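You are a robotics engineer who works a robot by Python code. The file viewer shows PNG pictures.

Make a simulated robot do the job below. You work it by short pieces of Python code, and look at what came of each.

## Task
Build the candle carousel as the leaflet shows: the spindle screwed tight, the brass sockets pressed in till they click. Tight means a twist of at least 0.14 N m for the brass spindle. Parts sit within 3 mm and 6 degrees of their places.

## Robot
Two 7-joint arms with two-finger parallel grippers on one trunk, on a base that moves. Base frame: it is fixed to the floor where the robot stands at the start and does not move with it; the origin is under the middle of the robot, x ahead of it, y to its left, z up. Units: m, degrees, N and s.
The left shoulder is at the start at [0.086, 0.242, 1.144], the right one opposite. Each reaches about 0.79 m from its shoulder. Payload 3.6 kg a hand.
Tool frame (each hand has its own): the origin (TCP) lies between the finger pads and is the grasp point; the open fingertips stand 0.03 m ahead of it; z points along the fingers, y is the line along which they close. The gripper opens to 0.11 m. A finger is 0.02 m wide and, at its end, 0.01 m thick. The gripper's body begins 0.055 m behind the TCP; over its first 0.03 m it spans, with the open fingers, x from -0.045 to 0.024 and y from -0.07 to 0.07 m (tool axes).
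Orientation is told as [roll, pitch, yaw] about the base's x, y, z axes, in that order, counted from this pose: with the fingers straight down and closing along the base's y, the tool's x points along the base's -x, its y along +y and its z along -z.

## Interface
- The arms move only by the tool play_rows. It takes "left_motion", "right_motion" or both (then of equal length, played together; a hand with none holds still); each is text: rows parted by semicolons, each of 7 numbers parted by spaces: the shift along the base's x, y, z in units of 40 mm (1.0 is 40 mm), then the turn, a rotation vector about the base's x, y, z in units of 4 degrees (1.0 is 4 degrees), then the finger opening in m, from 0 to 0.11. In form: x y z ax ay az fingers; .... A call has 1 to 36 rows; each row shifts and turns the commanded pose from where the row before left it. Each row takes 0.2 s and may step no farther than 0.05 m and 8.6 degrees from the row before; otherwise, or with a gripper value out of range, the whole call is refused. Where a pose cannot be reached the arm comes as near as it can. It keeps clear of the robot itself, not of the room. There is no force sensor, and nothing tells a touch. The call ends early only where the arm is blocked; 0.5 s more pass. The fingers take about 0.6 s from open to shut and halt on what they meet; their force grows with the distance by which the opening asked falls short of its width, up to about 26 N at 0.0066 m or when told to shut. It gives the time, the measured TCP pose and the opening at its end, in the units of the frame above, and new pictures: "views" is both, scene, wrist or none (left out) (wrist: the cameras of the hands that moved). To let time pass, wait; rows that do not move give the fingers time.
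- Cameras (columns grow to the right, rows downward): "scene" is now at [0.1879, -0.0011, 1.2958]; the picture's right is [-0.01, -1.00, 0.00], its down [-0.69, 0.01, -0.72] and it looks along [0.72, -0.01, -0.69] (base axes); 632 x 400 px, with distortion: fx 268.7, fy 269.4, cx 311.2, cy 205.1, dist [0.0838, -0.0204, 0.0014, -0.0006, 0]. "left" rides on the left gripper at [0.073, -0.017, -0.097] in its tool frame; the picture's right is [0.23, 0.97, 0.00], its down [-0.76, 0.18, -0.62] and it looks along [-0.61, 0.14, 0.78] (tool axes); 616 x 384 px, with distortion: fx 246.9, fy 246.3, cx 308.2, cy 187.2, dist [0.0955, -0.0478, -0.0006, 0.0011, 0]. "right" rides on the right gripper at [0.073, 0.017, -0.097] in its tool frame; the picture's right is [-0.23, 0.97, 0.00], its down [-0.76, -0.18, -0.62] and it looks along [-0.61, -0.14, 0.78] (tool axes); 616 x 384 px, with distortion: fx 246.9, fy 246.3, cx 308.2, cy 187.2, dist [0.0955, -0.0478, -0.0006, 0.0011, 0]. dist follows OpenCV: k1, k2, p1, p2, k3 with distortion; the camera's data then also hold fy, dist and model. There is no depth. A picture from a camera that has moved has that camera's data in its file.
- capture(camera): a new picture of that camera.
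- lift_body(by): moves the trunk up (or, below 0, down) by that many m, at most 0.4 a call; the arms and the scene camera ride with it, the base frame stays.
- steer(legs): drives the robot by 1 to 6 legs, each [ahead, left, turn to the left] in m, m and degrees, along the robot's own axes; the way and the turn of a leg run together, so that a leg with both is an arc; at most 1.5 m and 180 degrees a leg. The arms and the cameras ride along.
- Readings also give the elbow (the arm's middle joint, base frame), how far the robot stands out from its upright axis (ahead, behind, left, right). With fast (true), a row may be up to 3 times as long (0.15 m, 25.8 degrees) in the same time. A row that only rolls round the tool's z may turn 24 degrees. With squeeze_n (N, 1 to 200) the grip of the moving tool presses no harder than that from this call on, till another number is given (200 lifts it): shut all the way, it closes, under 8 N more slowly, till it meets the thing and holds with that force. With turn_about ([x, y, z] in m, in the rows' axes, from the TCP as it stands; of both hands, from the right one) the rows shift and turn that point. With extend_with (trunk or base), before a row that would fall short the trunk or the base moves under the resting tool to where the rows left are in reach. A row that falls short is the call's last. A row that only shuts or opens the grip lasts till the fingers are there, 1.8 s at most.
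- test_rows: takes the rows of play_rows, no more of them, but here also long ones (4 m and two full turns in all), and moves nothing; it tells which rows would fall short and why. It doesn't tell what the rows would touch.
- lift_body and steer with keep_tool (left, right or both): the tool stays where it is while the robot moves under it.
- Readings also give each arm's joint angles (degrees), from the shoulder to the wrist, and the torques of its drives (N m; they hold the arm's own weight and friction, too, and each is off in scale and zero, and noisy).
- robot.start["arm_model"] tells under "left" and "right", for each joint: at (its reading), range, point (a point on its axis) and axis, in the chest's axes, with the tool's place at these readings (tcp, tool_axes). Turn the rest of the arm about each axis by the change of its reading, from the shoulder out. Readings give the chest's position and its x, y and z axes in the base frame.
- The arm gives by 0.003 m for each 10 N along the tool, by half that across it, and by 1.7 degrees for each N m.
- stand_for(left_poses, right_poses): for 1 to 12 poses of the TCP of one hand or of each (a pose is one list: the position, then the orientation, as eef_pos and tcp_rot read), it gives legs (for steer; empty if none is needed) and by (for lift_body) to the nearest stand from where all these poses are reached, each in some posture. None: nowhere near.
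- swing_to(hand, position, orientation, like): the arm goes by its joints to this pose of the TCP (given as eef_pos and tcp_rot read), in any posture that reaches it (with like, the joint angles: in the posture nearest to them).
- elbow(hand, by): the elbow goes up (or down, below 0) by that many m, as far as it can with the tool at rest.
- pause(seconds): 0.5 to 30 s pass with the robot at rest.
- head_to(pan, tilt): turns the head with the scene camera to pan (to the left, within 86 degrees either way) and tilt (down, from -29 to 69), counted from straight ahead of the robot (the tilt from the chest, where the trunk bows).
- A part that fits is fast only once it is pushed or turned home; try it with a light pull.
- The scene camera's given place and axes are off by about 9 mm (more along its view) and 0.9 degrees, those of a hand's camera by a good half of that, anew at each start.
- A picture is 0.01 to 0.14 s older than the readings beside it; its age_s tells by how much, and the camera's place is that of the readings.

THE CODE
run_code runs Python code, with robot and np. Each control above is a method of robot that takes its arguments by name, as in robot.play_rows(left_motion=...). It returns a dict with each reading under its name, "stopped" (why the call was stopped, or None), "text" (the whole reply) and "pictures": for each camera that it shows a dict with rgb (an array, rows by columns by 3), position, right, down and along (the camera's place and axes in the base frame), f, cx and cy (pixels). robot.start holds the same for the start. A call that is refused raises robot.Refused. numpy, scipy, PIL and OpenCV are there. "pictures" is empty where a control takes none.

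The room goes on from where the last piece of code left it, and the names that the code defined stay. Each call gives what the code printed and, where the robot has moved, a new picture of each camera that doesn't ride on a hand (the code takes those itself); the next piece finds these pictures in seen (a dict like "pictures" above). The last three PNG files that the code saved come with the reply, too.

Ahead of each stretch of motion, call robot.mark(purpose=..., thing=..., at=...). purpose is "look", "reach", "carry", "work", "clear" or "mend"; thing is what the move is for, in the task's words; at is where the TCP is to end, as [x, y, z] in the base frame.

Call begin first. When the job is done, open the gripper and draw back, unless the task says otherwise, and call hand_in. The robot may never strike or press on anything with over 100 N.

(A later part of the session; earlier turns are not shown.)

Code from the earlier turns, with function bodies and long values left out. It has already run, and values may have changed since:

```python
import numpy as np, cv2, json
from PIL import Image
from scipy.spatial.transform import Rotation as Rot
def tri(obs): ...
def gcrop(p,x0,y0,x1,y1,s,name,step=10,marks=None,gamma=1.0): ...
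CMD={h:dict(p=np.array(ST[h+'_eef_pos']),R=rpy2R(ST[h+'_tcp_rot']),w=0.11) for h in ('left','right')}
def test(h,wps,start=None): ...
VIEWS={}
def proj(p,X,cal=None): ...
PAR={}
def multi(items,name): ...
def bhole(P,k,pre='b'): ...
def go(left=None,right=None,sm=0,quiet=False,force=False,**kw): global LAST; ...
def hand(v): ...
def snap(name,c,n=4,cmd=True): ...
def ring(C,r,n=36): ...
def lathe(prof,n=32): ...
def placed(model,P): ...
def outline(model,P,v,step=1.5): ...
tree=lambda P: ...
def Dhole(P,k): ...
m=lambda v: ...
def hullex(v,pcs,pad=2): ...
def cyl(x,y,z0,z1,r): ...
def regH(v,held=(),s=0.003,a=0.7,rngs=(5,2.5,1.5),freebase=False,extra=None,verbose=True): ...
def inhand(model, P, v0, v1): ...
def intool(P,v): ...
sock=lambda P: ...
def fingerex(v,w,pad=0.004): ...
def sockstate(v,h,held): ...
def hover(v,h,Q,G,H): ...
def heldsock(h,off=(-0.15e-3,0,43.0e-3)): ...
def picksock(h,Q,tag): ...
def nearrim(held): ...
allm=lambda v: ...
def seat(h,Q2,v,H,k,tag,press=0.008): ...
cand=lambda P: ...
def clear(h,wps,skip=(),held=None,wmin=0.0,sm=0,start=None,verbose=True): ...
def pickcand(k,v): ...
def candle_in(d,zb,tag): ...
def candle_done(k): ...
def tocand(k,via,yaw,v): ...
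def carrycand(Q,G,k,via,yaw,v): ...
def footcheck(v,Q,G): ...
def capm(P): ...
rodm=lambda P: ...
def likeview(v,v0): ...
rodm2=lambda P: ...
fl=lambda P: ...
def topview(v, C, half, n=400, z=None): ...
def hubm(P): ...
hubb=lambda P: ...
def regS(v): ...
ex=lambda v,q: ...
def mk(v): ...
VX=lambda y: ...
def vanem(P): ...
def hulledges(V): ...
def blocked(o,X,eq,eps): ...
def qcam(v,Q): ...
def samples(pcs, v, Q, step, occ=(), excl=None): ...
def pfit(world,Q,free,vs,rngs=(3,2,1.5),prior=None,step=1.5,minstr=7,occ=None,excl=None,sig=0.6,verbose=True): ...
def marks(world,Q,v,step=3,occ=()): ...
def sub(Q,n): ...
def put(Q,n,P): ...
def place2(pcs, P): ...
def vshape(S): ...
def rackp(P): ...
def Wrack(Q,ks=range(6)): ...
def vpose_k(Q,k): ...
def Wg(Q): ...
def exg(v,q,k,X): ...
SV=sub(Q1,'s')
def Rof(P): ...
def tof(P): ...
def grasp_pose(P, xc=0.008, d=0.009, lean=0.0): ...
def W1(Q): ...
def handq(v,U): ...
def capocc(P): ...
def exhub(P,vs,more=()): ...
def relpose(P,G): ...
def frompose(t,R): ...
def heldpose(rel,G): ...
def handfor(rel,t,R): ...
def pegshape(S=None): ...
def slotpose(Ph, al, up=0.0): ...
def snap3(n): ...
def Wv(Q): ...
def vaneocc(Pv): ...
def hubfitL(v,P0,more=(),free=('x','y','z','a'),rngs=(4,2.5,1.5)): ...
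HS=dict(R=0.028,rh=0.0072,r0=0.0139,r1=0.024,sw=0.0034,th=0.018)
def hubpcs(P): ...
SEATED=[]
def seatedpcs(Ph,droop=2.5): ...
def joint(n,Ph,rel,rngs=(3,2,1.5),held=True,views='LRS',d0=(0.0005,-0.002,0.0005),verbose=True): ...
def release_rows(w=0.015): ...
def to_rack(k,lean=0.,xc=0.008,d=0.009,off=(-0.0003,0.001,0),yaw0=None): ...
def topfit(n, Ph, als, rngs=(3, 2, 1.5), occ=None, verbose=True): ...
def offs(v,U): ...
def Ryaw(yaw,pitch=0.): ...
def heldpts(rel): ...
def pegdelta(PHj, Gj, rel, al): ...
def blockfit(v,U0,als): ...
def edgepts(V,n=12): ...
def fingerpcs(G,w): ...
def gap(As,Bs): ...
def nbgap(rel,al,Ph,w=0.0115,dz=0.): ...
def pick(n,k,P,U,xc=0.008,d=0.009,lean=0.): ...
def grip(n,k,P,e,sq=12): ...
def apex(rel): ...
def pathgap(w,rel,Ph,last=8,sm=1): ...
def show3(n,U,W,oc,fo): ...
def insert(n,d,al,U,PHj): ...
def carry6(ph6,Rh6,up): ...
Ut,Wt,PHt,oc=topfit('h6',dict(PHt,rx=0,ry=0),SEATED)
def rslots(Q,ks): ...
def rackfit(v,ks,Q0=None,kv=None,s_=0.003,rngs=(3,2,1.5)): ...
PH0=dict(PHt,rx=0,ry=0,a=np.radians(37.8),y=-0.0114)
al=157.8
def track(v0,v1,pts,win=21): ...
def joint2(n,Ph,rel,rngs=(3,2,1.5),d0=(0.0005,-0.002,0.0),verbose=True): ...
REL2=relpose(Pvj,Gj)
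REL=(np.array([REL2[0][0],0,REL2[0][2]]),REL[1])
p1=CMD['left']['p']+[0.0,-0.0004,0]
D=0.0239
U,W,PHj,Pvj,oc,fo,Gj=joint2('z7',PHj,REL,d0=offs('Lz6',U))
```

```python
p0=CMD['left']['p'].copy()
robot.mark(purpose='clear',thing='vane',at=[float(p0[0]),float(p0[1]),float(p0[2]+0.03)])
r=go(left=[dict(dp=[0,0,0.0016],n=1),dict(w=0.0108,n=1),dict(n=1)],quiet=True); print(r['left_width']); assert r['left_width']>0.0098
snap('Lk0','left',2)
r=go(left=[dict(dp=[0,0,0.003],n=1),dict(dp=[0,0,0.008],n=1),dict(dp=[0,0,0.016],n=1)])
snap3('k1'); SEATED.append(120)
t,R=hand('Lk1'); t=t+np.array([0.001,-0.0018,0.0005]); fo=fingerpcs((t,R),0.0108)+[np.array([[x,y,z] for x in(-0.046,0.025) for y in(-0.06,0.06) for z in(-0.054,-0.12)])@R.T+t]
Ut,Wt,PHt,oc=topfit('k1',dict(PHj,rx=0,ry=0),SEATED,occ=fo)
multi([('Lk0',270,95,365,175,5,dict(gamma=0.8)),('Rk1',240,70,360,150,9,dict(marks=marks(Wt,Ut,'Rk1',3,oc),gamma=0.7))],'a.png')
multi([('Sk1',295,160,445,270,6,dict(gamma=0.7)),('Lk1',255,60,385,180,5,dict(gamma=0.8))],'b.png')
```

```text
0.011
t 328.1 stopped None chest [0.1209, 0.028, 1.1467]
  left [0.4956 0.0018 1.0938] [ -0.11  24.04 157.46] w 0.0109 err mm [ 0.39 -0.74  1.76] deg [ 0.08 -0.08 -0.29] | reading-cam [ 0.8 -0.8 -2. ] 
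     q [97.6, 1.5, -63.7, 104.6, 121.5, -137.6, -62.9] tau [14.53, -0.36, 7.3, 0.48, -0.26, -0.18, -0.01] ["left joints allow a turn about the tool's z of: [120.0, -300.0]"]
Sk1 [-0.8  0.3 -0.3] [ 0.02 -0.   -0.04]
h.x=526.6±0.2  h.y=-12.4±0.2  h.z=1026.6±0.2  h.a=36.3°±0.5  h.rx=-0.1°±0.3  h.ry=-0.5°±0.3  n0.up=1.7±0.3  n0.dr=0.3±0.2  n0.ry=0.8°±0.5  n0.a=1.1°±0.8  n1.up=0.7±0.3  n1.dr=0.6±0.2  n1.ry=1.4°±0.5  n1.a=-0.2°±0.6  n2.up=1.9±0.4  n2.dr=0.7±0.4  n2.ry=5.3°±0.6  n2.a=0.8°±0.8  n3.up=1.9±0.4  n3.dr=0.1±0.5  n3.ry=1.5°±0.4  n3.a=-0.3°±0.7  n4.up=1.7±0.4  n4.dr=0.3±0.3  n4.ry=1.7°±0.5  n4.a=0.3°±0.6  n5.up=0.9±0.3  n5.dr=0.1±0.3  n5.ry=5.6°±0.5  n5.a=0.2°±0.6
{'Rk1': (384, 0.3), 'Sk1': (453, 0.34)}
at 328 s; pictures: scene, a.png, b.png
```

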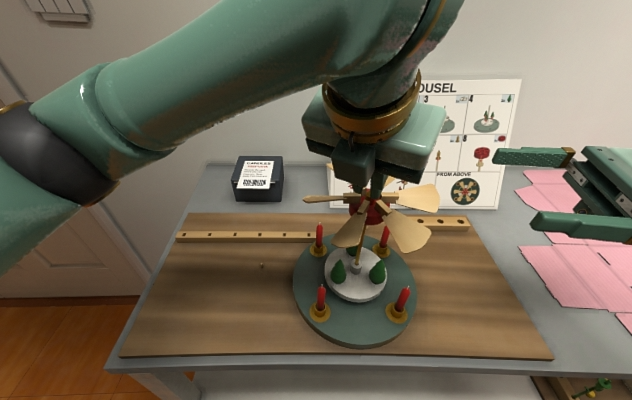

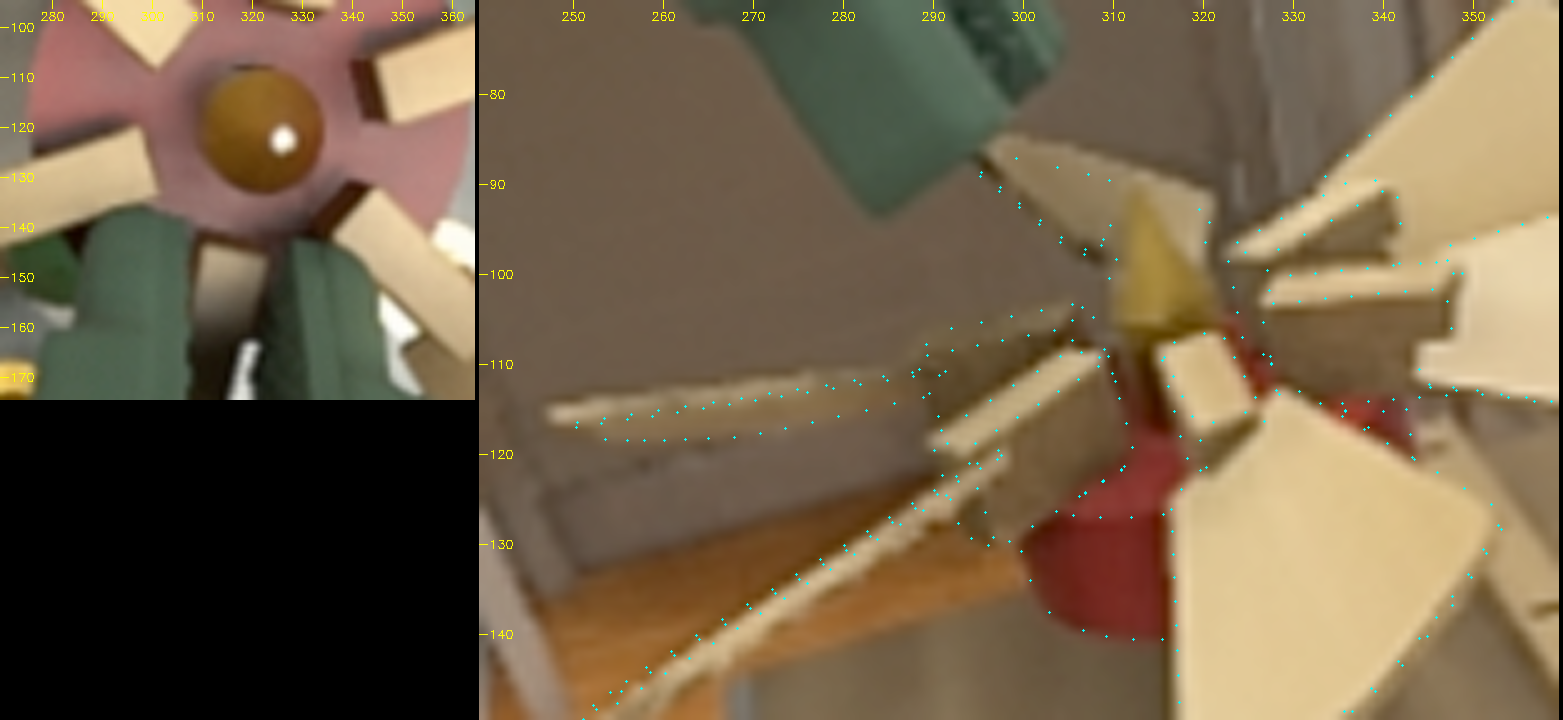

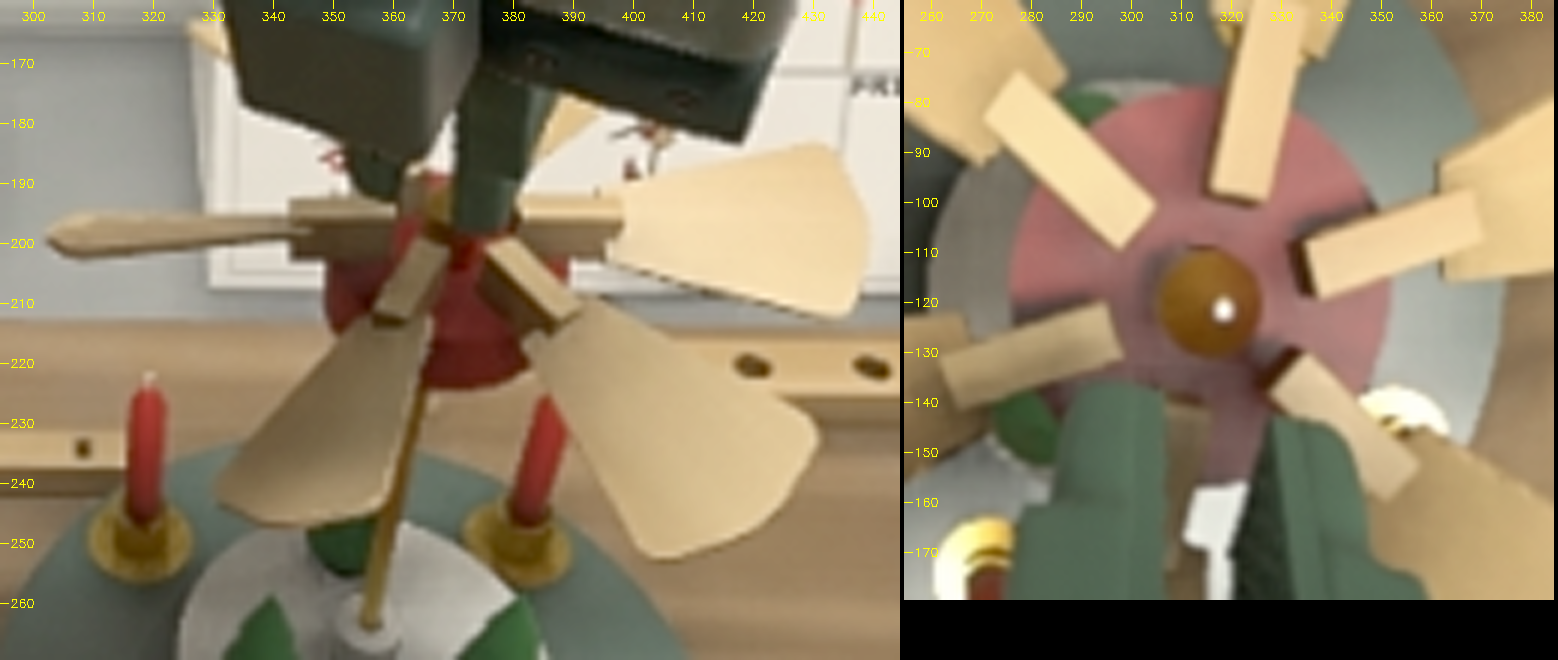

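```python
def blocksfit(n,Ph,views,fo=(),rngs=(3,2,1.5),d0=(0.001,-0.0018,0.0005)):
    vs=[c+n for c in views]; L='L'+n; U={}; put(U,'h',{k:Ph.get(k,0.) for k in('x','y','z','a','rx','ry')}); sh=vshape(dict(SV,t=0.0013,zb=-0.0064))
    pri={'h.rx':(0,0.03),'h.ry':(0,0.03),'h.z':(1.0268,0.0005)}; fr=['h.'+k for k in('x','y','z','a','rx','ry')]
    if 'L' in views:
        for c,x in zip(('x','y','z','rx','ry','rz'),list(d0)+[0,0,0]): U[f'{L}.{c}']=x; pri[f'{L}.{c}']=(x,0.002 if len(c)==1 else 0.004); fr.append(f'{L}.{c}')
    for i,a_ in enumerate(SEATED):
        for c,m,s in(('up',0.0007,0.003),('dr',0.0004,0.0004),('ry',0.04,0.012),('a',0,0.02)): U[f'n{i}.{c}']=m; pri[f'n{i}.{c}']=(m,s); fr.append(f'n{i}.{c}')
    def W(Q):
        Ph=dict(HS,**sub(Q,'h')); out=hubpcs(Ph)[:1]
        for i,a_ in enumerate(SEATED):
            N=sub(Q,f'n{i}'); t,R=slotpose(Ph,np.degrees(Ph['a'])+a_,N['up']); out+=place2(sh,frompose(t+R@[N['dr'],0,0],R@Rot.from_euler('ZY',[N['a'],N['ry']]).as_matrix()))
        return out
    for g in rngs:
        oc=[np.concatenate([ring(tof(sub(U,'h'))+[0,0,z],r,16) for z,r in((0.0003,0.0068),(0.016,0.0068),(0.031,0.001))])]
        U,M=pfit(W,U,fr,vs,rngs=(g,),prior=pri,step=1.0,minstr=5,occ={v:oc+(list(fo) if v!=L else []) for v in vs},verbose=g==rngs[-1],excl=lambda v,q,k,X:k>0 and k%2==0)
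    return U,W,oc
Ub,Wb,oc=blocksfit('k1',dict(PHj,rx=0,ry=0),'LRS',fo)
multi([('Rk1',240,80,360,145,8,dict(marks=marks(Wb,Ub,'Rk1',2,oc+fo),gamma=0.6)),('Sk1',335,180,405,230,9,dict(marks=marks(Wb,Ub,'Sk1',2,oc+fo),gamma=0.6))],'a.png')
multi([('Rk1',280,92,320,125,20,dict(gamma=0.5)),('Sk1',345,188,395,228,16,dict(gamma=0.5))],'b.png')
```

```text
h.x=526.5±0.1  h.y=-12.3±0.1  h.z=1027.0±0.2  h.a=36.6°±0.2  h.rx=-0.8°±0.3  h.ry=-1.4°±0.3  Lk1.x=0.5±0.2  Lk1.y=-2.3±0.2  Lk1.z=-1.2±0.3  Lk1.rx=0.2°±0.2  Lk1.ry=-0.1°±0.2  Lk1.rz=0.0°±0.2  n0.up=0.8±0.3  n0.dr=0.1±0.1  n0.ry=2.0°±0.5  n0.a=0.4°±0.5  n1.up=0.5±0.2  n1.dr=0.7±0.1  n1.ry=2.1°±0.5  n1.a=0.7°±0.5  n2.up=1.2±0.3  n2.dr=0.6±0.1  n2.ry=1.7°±0.5  n2.a=0.1°±0.5  n3.up=0.9±0.3  n3.dr=0.1±0.1  n3.ry=1.5°±0.5  n3.a=1.7°±0.4  n4.up=0.6±0.3  n4.dr=0.3±0.1  n4.ry=2.2°±0.5  n4.a=-1.1°±0.4  n5.up=0.5±0.3  n5.dr=0.7±0.2  n5.ry=2.5°±0.6  n5.a=-0.6°±0.5
{'Lk1': (587, 0.4), 'Rk1': (249, 0.38), 'Sk1': (174, 0.25)}
at 328 s; pictures: a.png, b.png
```

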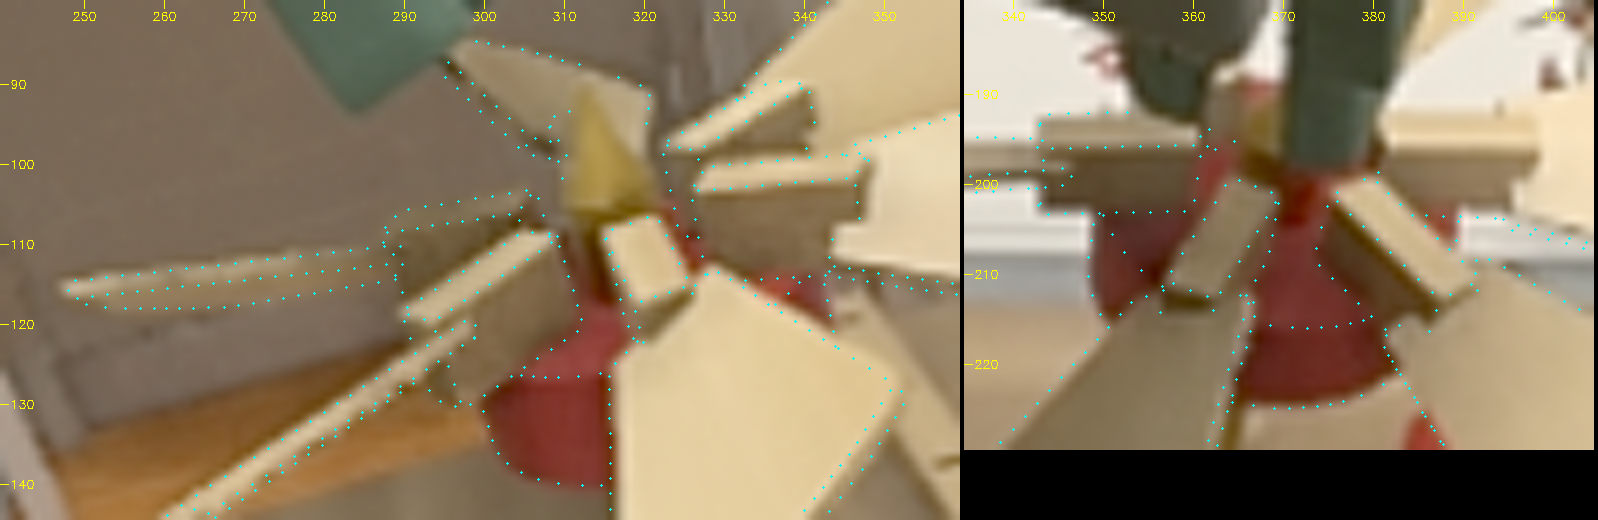

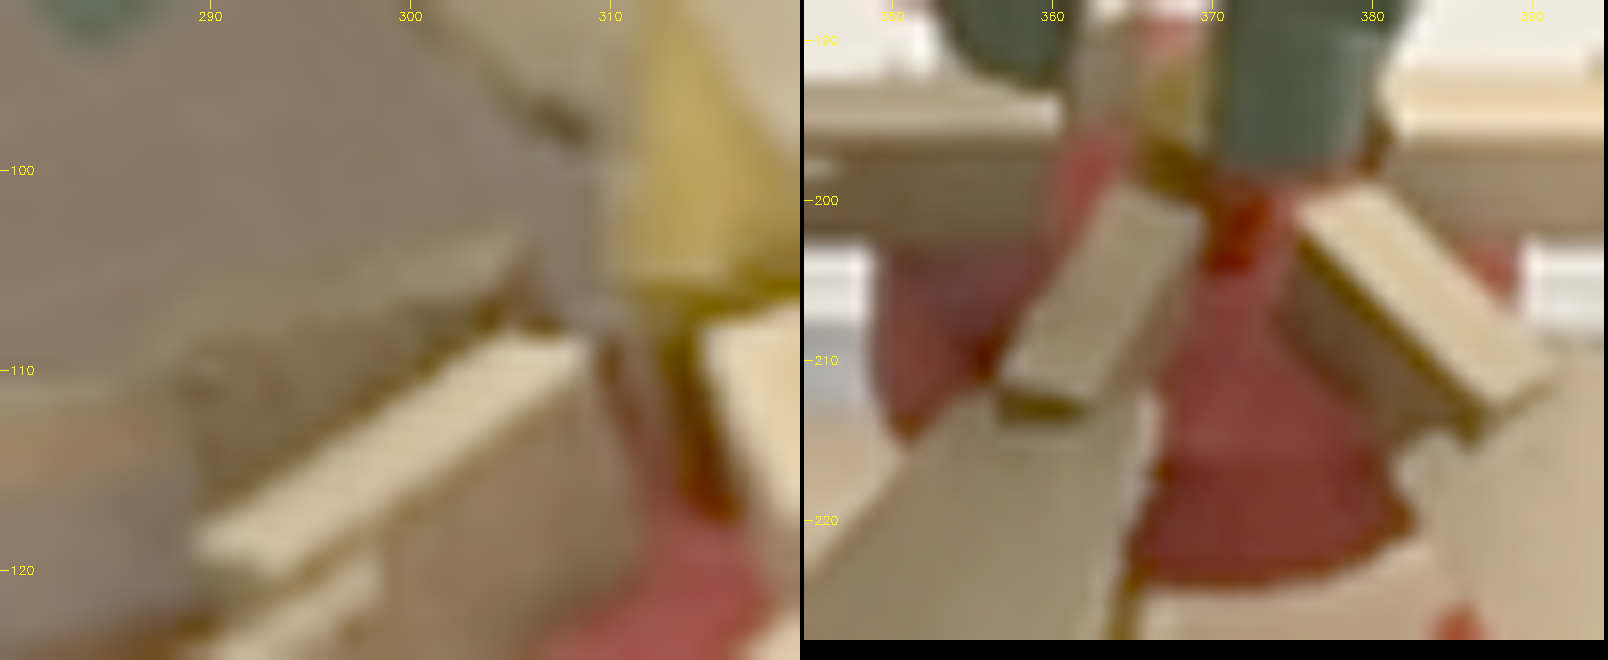

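```python
p0=CMD['left']['p'].copy(); pr=CMD['right']['p'].copy()
wl=[dict(dp=[-0.004,0.002,0.025],n=1),dict(p=[0.475,0.08,1.125],R=Ryaw(-195,18),w=0.05),dict(p=[0.44,0.30,1.05],R=Ryaw(-170,0),w=0.11)]
wr=[dict(p=pr+[-0.012,-0.10,-0.01],n=8)]
c1=clear('left',wl); test('left',wl); test('right',wr); assert c1>0.006
robot.mark(purpose='clear',thing='candle carousel',at=[0.44,0.30,1.05])
r=go(left=wl,right=wr,sm=1)
snap('Sf','scene',6); regS('Sf'); snap('Rf','right',6); snap('Lf2','left',4)
gcrop(VIEWS['Sf'],270,140,460,360,5,'a.png',step=20,gamma=0.85)
gcrop(VIEWS['Rf'],220,60,420,240,5,'b.png',step=20,gamma=0.85)
```

```text
clearance [('sweep', 21, 0), ('captip', 26, 0), ('cap', 38, 0), ('hub', 46, 0)] of 11
11 rows: every row is in reach
8 rows: every row is in reach
t 330.8 stopped None chest [0.1195, 0.0289, 1.1482]
  left [0.4411 0.3005 1.0515] [   0.08   -0.31 -170.08] w 0.1103 err mm [1.13 0.55 1.52] deg [-0.14  0.29 -0.08] | reading-cam [ 0.6 -1.2 -0.9] 
     q [102.0, 54.1, -72.3, 121.2, 150.4, -133.7, -58.5] tau [12.37, -0.62, 6.63, -0.26, -0.03, -0.08, 0.06] ["left joints allow a turn about the tool's z of: [130.0, -270.0]"]
  right [ 0.5063 -0.299   1.0729] [ -1.66  87.87 -93.69] w 0.1101 err mm [-1.55 -2.4   1.4 ] deg [-0.13  0.07 -0.03] | reading-cam [ 1.2  1.9 -0.8] 
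     q [101.5, 92.7, -102.5, 97.9, -27.4, 90.1, -128.1] tau [8.2, -0.27, 7.17, 0.65, 0.79, 0.4, 0.01] ["right joints allow a turn about the tool's z of: [300.0, -40.0]"]
Sf [-0.9  0.4 -0.3] [ 0.01 -0.    0.  ]
at 331 s; pictures: scene, a.png, b.png
```

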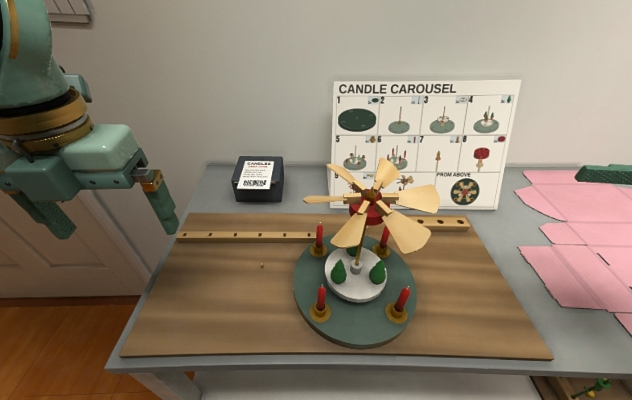

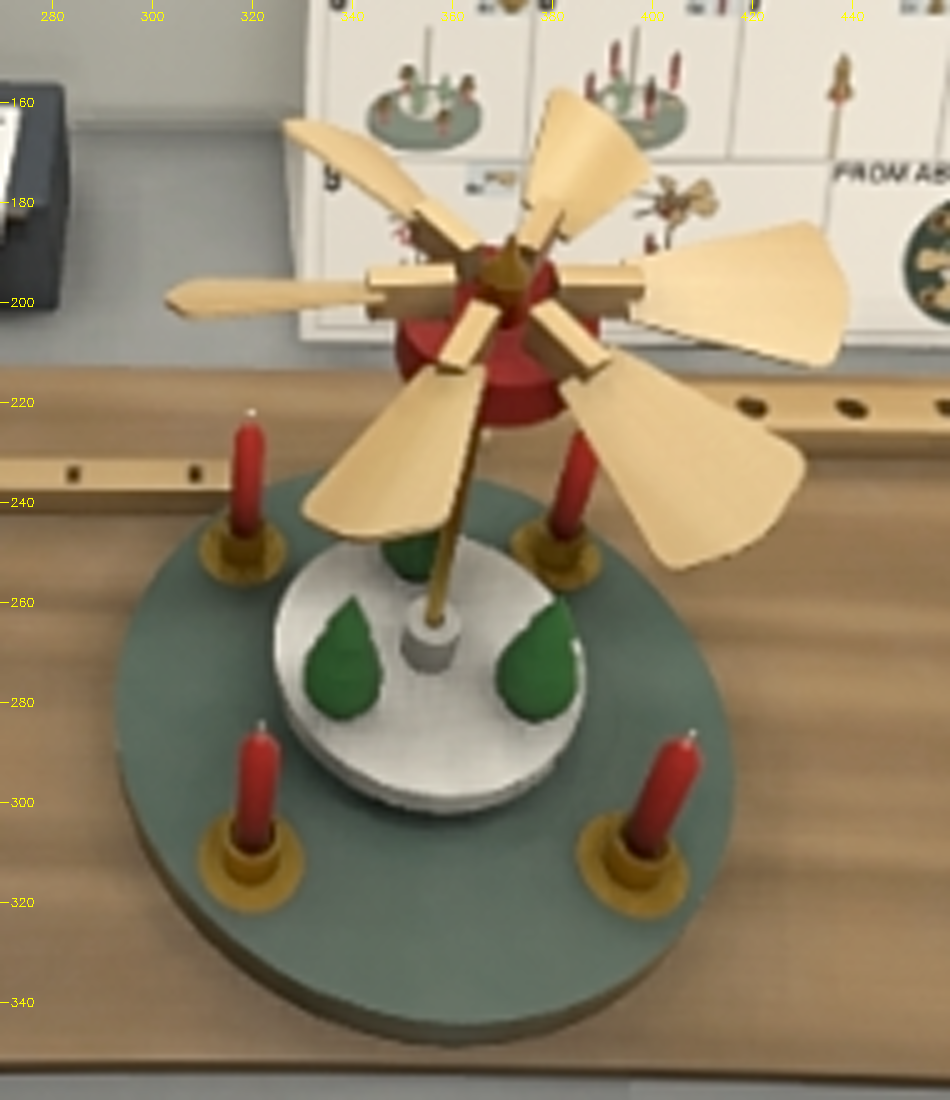

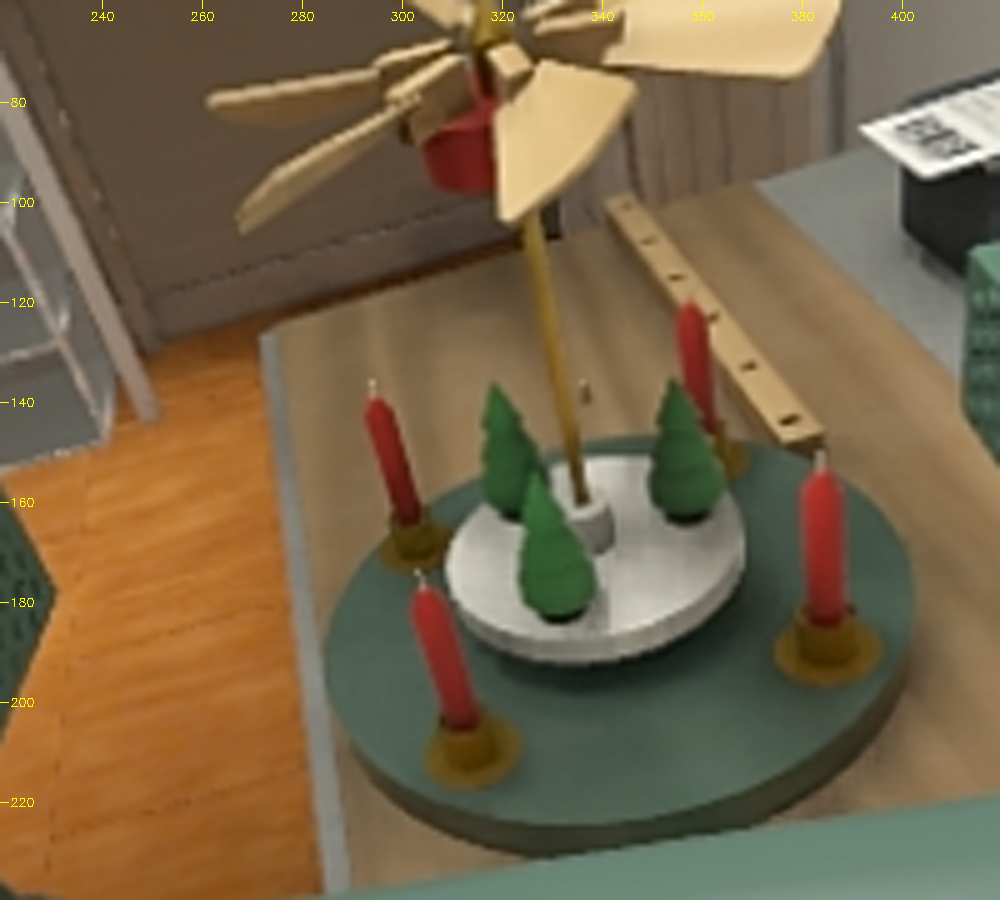

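```python
M=regH('Rf',s=0.002,a=0.4)
Ub,Wb,oc=blocksfit('f',dict(PHj,rx=0,ry=0),'RS')
for k,(s_,r_) in enumerate([((319.6,222.0),(358.5,118.5)),((321.7,284.3),(294,136.3)),((408,286.3),(303.6,174.3))]):
    X,e_=tri([(VIEWS['Sf'],s_),(VIEWS['Rf'],r_)]); print('wick',k,((X-np.array([*bhole(PAR,k)[:2],0.914]))*1000).round(1),e_)
print('wick 3 px off',(proj(VIEWS['Rf'],np.array([[*bhole(PAR,3)[:2],0.914]]))[0]-[383.7,150.5]).round(1))
multi([('Sf',295,150,445,260,6,dict(marks=marks(Wb,Ub,'Sf',3,oc),gamma=0.8)),('Sb',380,170,490,215,6,dict())],'a.png')
d=np.abs(VIEWS['Sf']['rgb'].astype(int)-VIEWS['Sb']['rgb'].astype(int)).max(2); Image.fromarray(np.clip(d*3,0,255).astype(np.uint8)).resize((1264,800)).save('b.png')
```

```text
Rf {'base': (49, -0.04, 0.23), 'D': (15, 0.03, 0.07)} D.a 7.73
Rf [ 0.1 -3.1  1.2] [-0.12  0.14 -0.04]
  sd [1.66 1.56 1.35]
h.x=526.5±0.2  h.y=-12.0±0.1  h.z=1027.1±0.2  h.a=36.8°±0.4  h.rx=-1.3°±0.5  h.ry=-2.6°±0.5  n0.up=0.5±0.6  n0.dr=0.9±0.3  n0.ry=2.1°±0.7  n0.a=0.7°±0.9  n1.up=1.2±0.3  n1.dr=0.7±0.2  n1.ry=2.1°±0.6  n1.a=0.4°±0.8  n2.up=1.4±0.4  n2.dr=0.5±0.3  n2.ry=1.9°±0.6  n2.a=-0.9°±1.0  n3.up=0.9±0.5  n3.dr=0.5±0.3  n3.ry=2.2°±0.6  n3.a=0.3°±0.9  n4.up=0.8±0.3  n4.dr=0.4±0.3  n4.ry=2.2°±0.6  n4.a=0.1°±0.8  n5.up=1.2±0.6  n5.dr=0.5±0.4  n5.ry=2.4°±0.7  n5.a=-0.4°±0.8
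{'Rf': (84, 0.23), 'Sf': (287, 0.17)}
wick 0 [ 3.  -0.2 -2.2] [0.5, 0.5]
wick 1 [ 1.5 -0.2  1.1] [0.2, 0.2]
wick 2 [ 0.9 -0.3  0.7] [0.1, 0.1]
wick 3 px off [-0.6  0.6]
at 331 s; pictures: a.png, b.png
```

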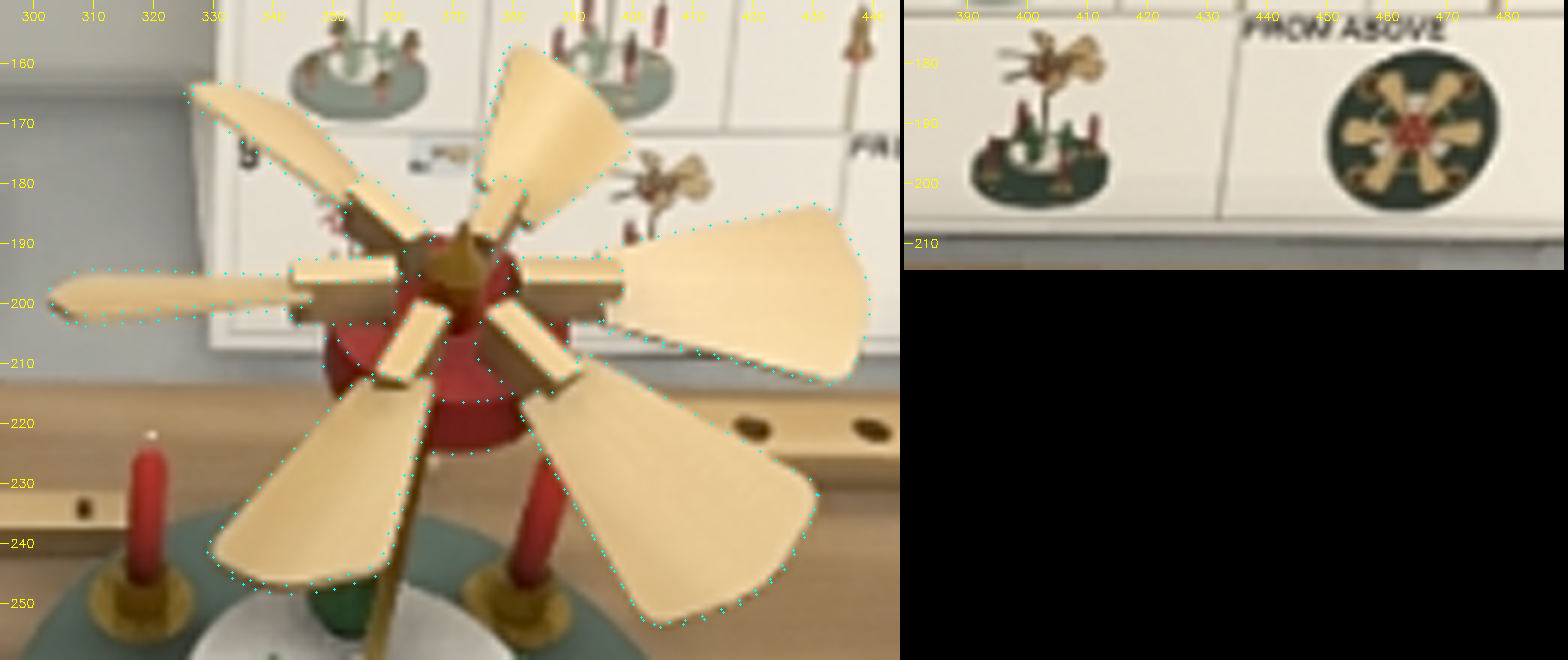

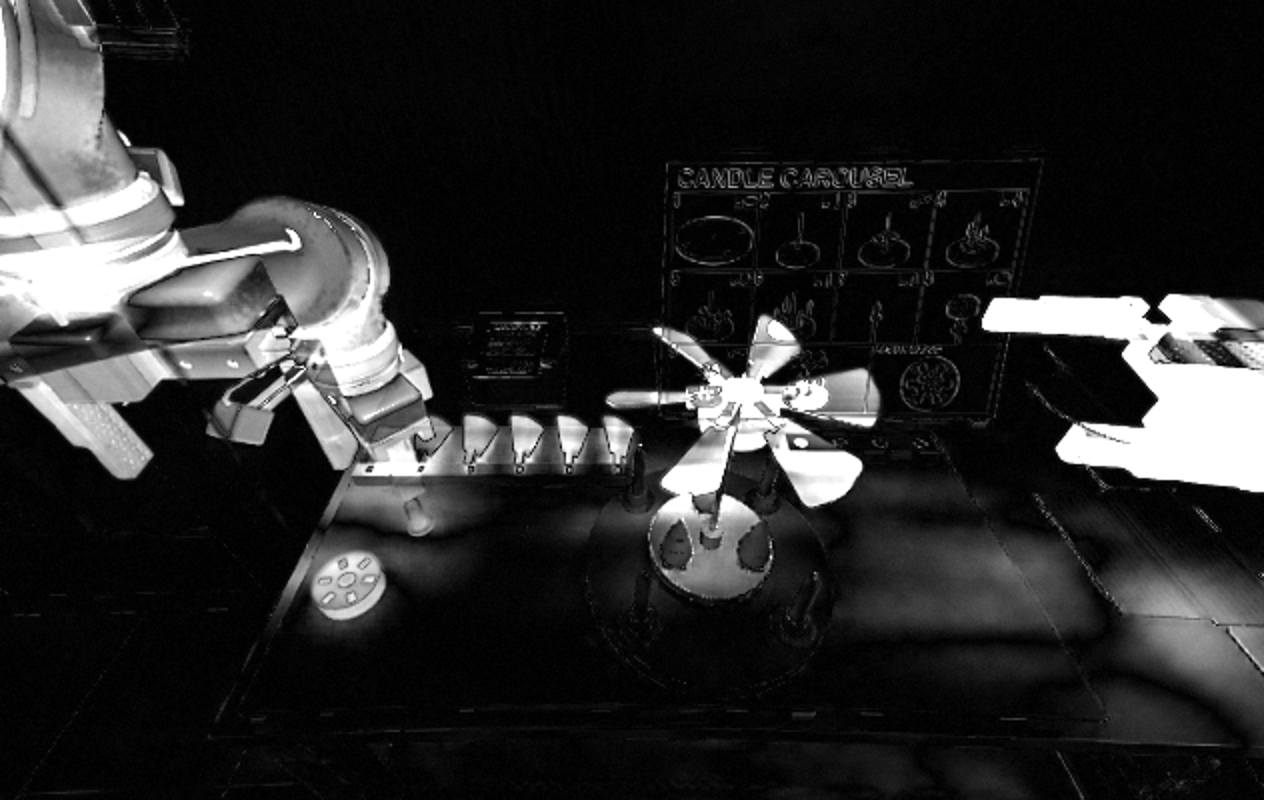

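Request:
hand_in()

```text
Handed in.
```

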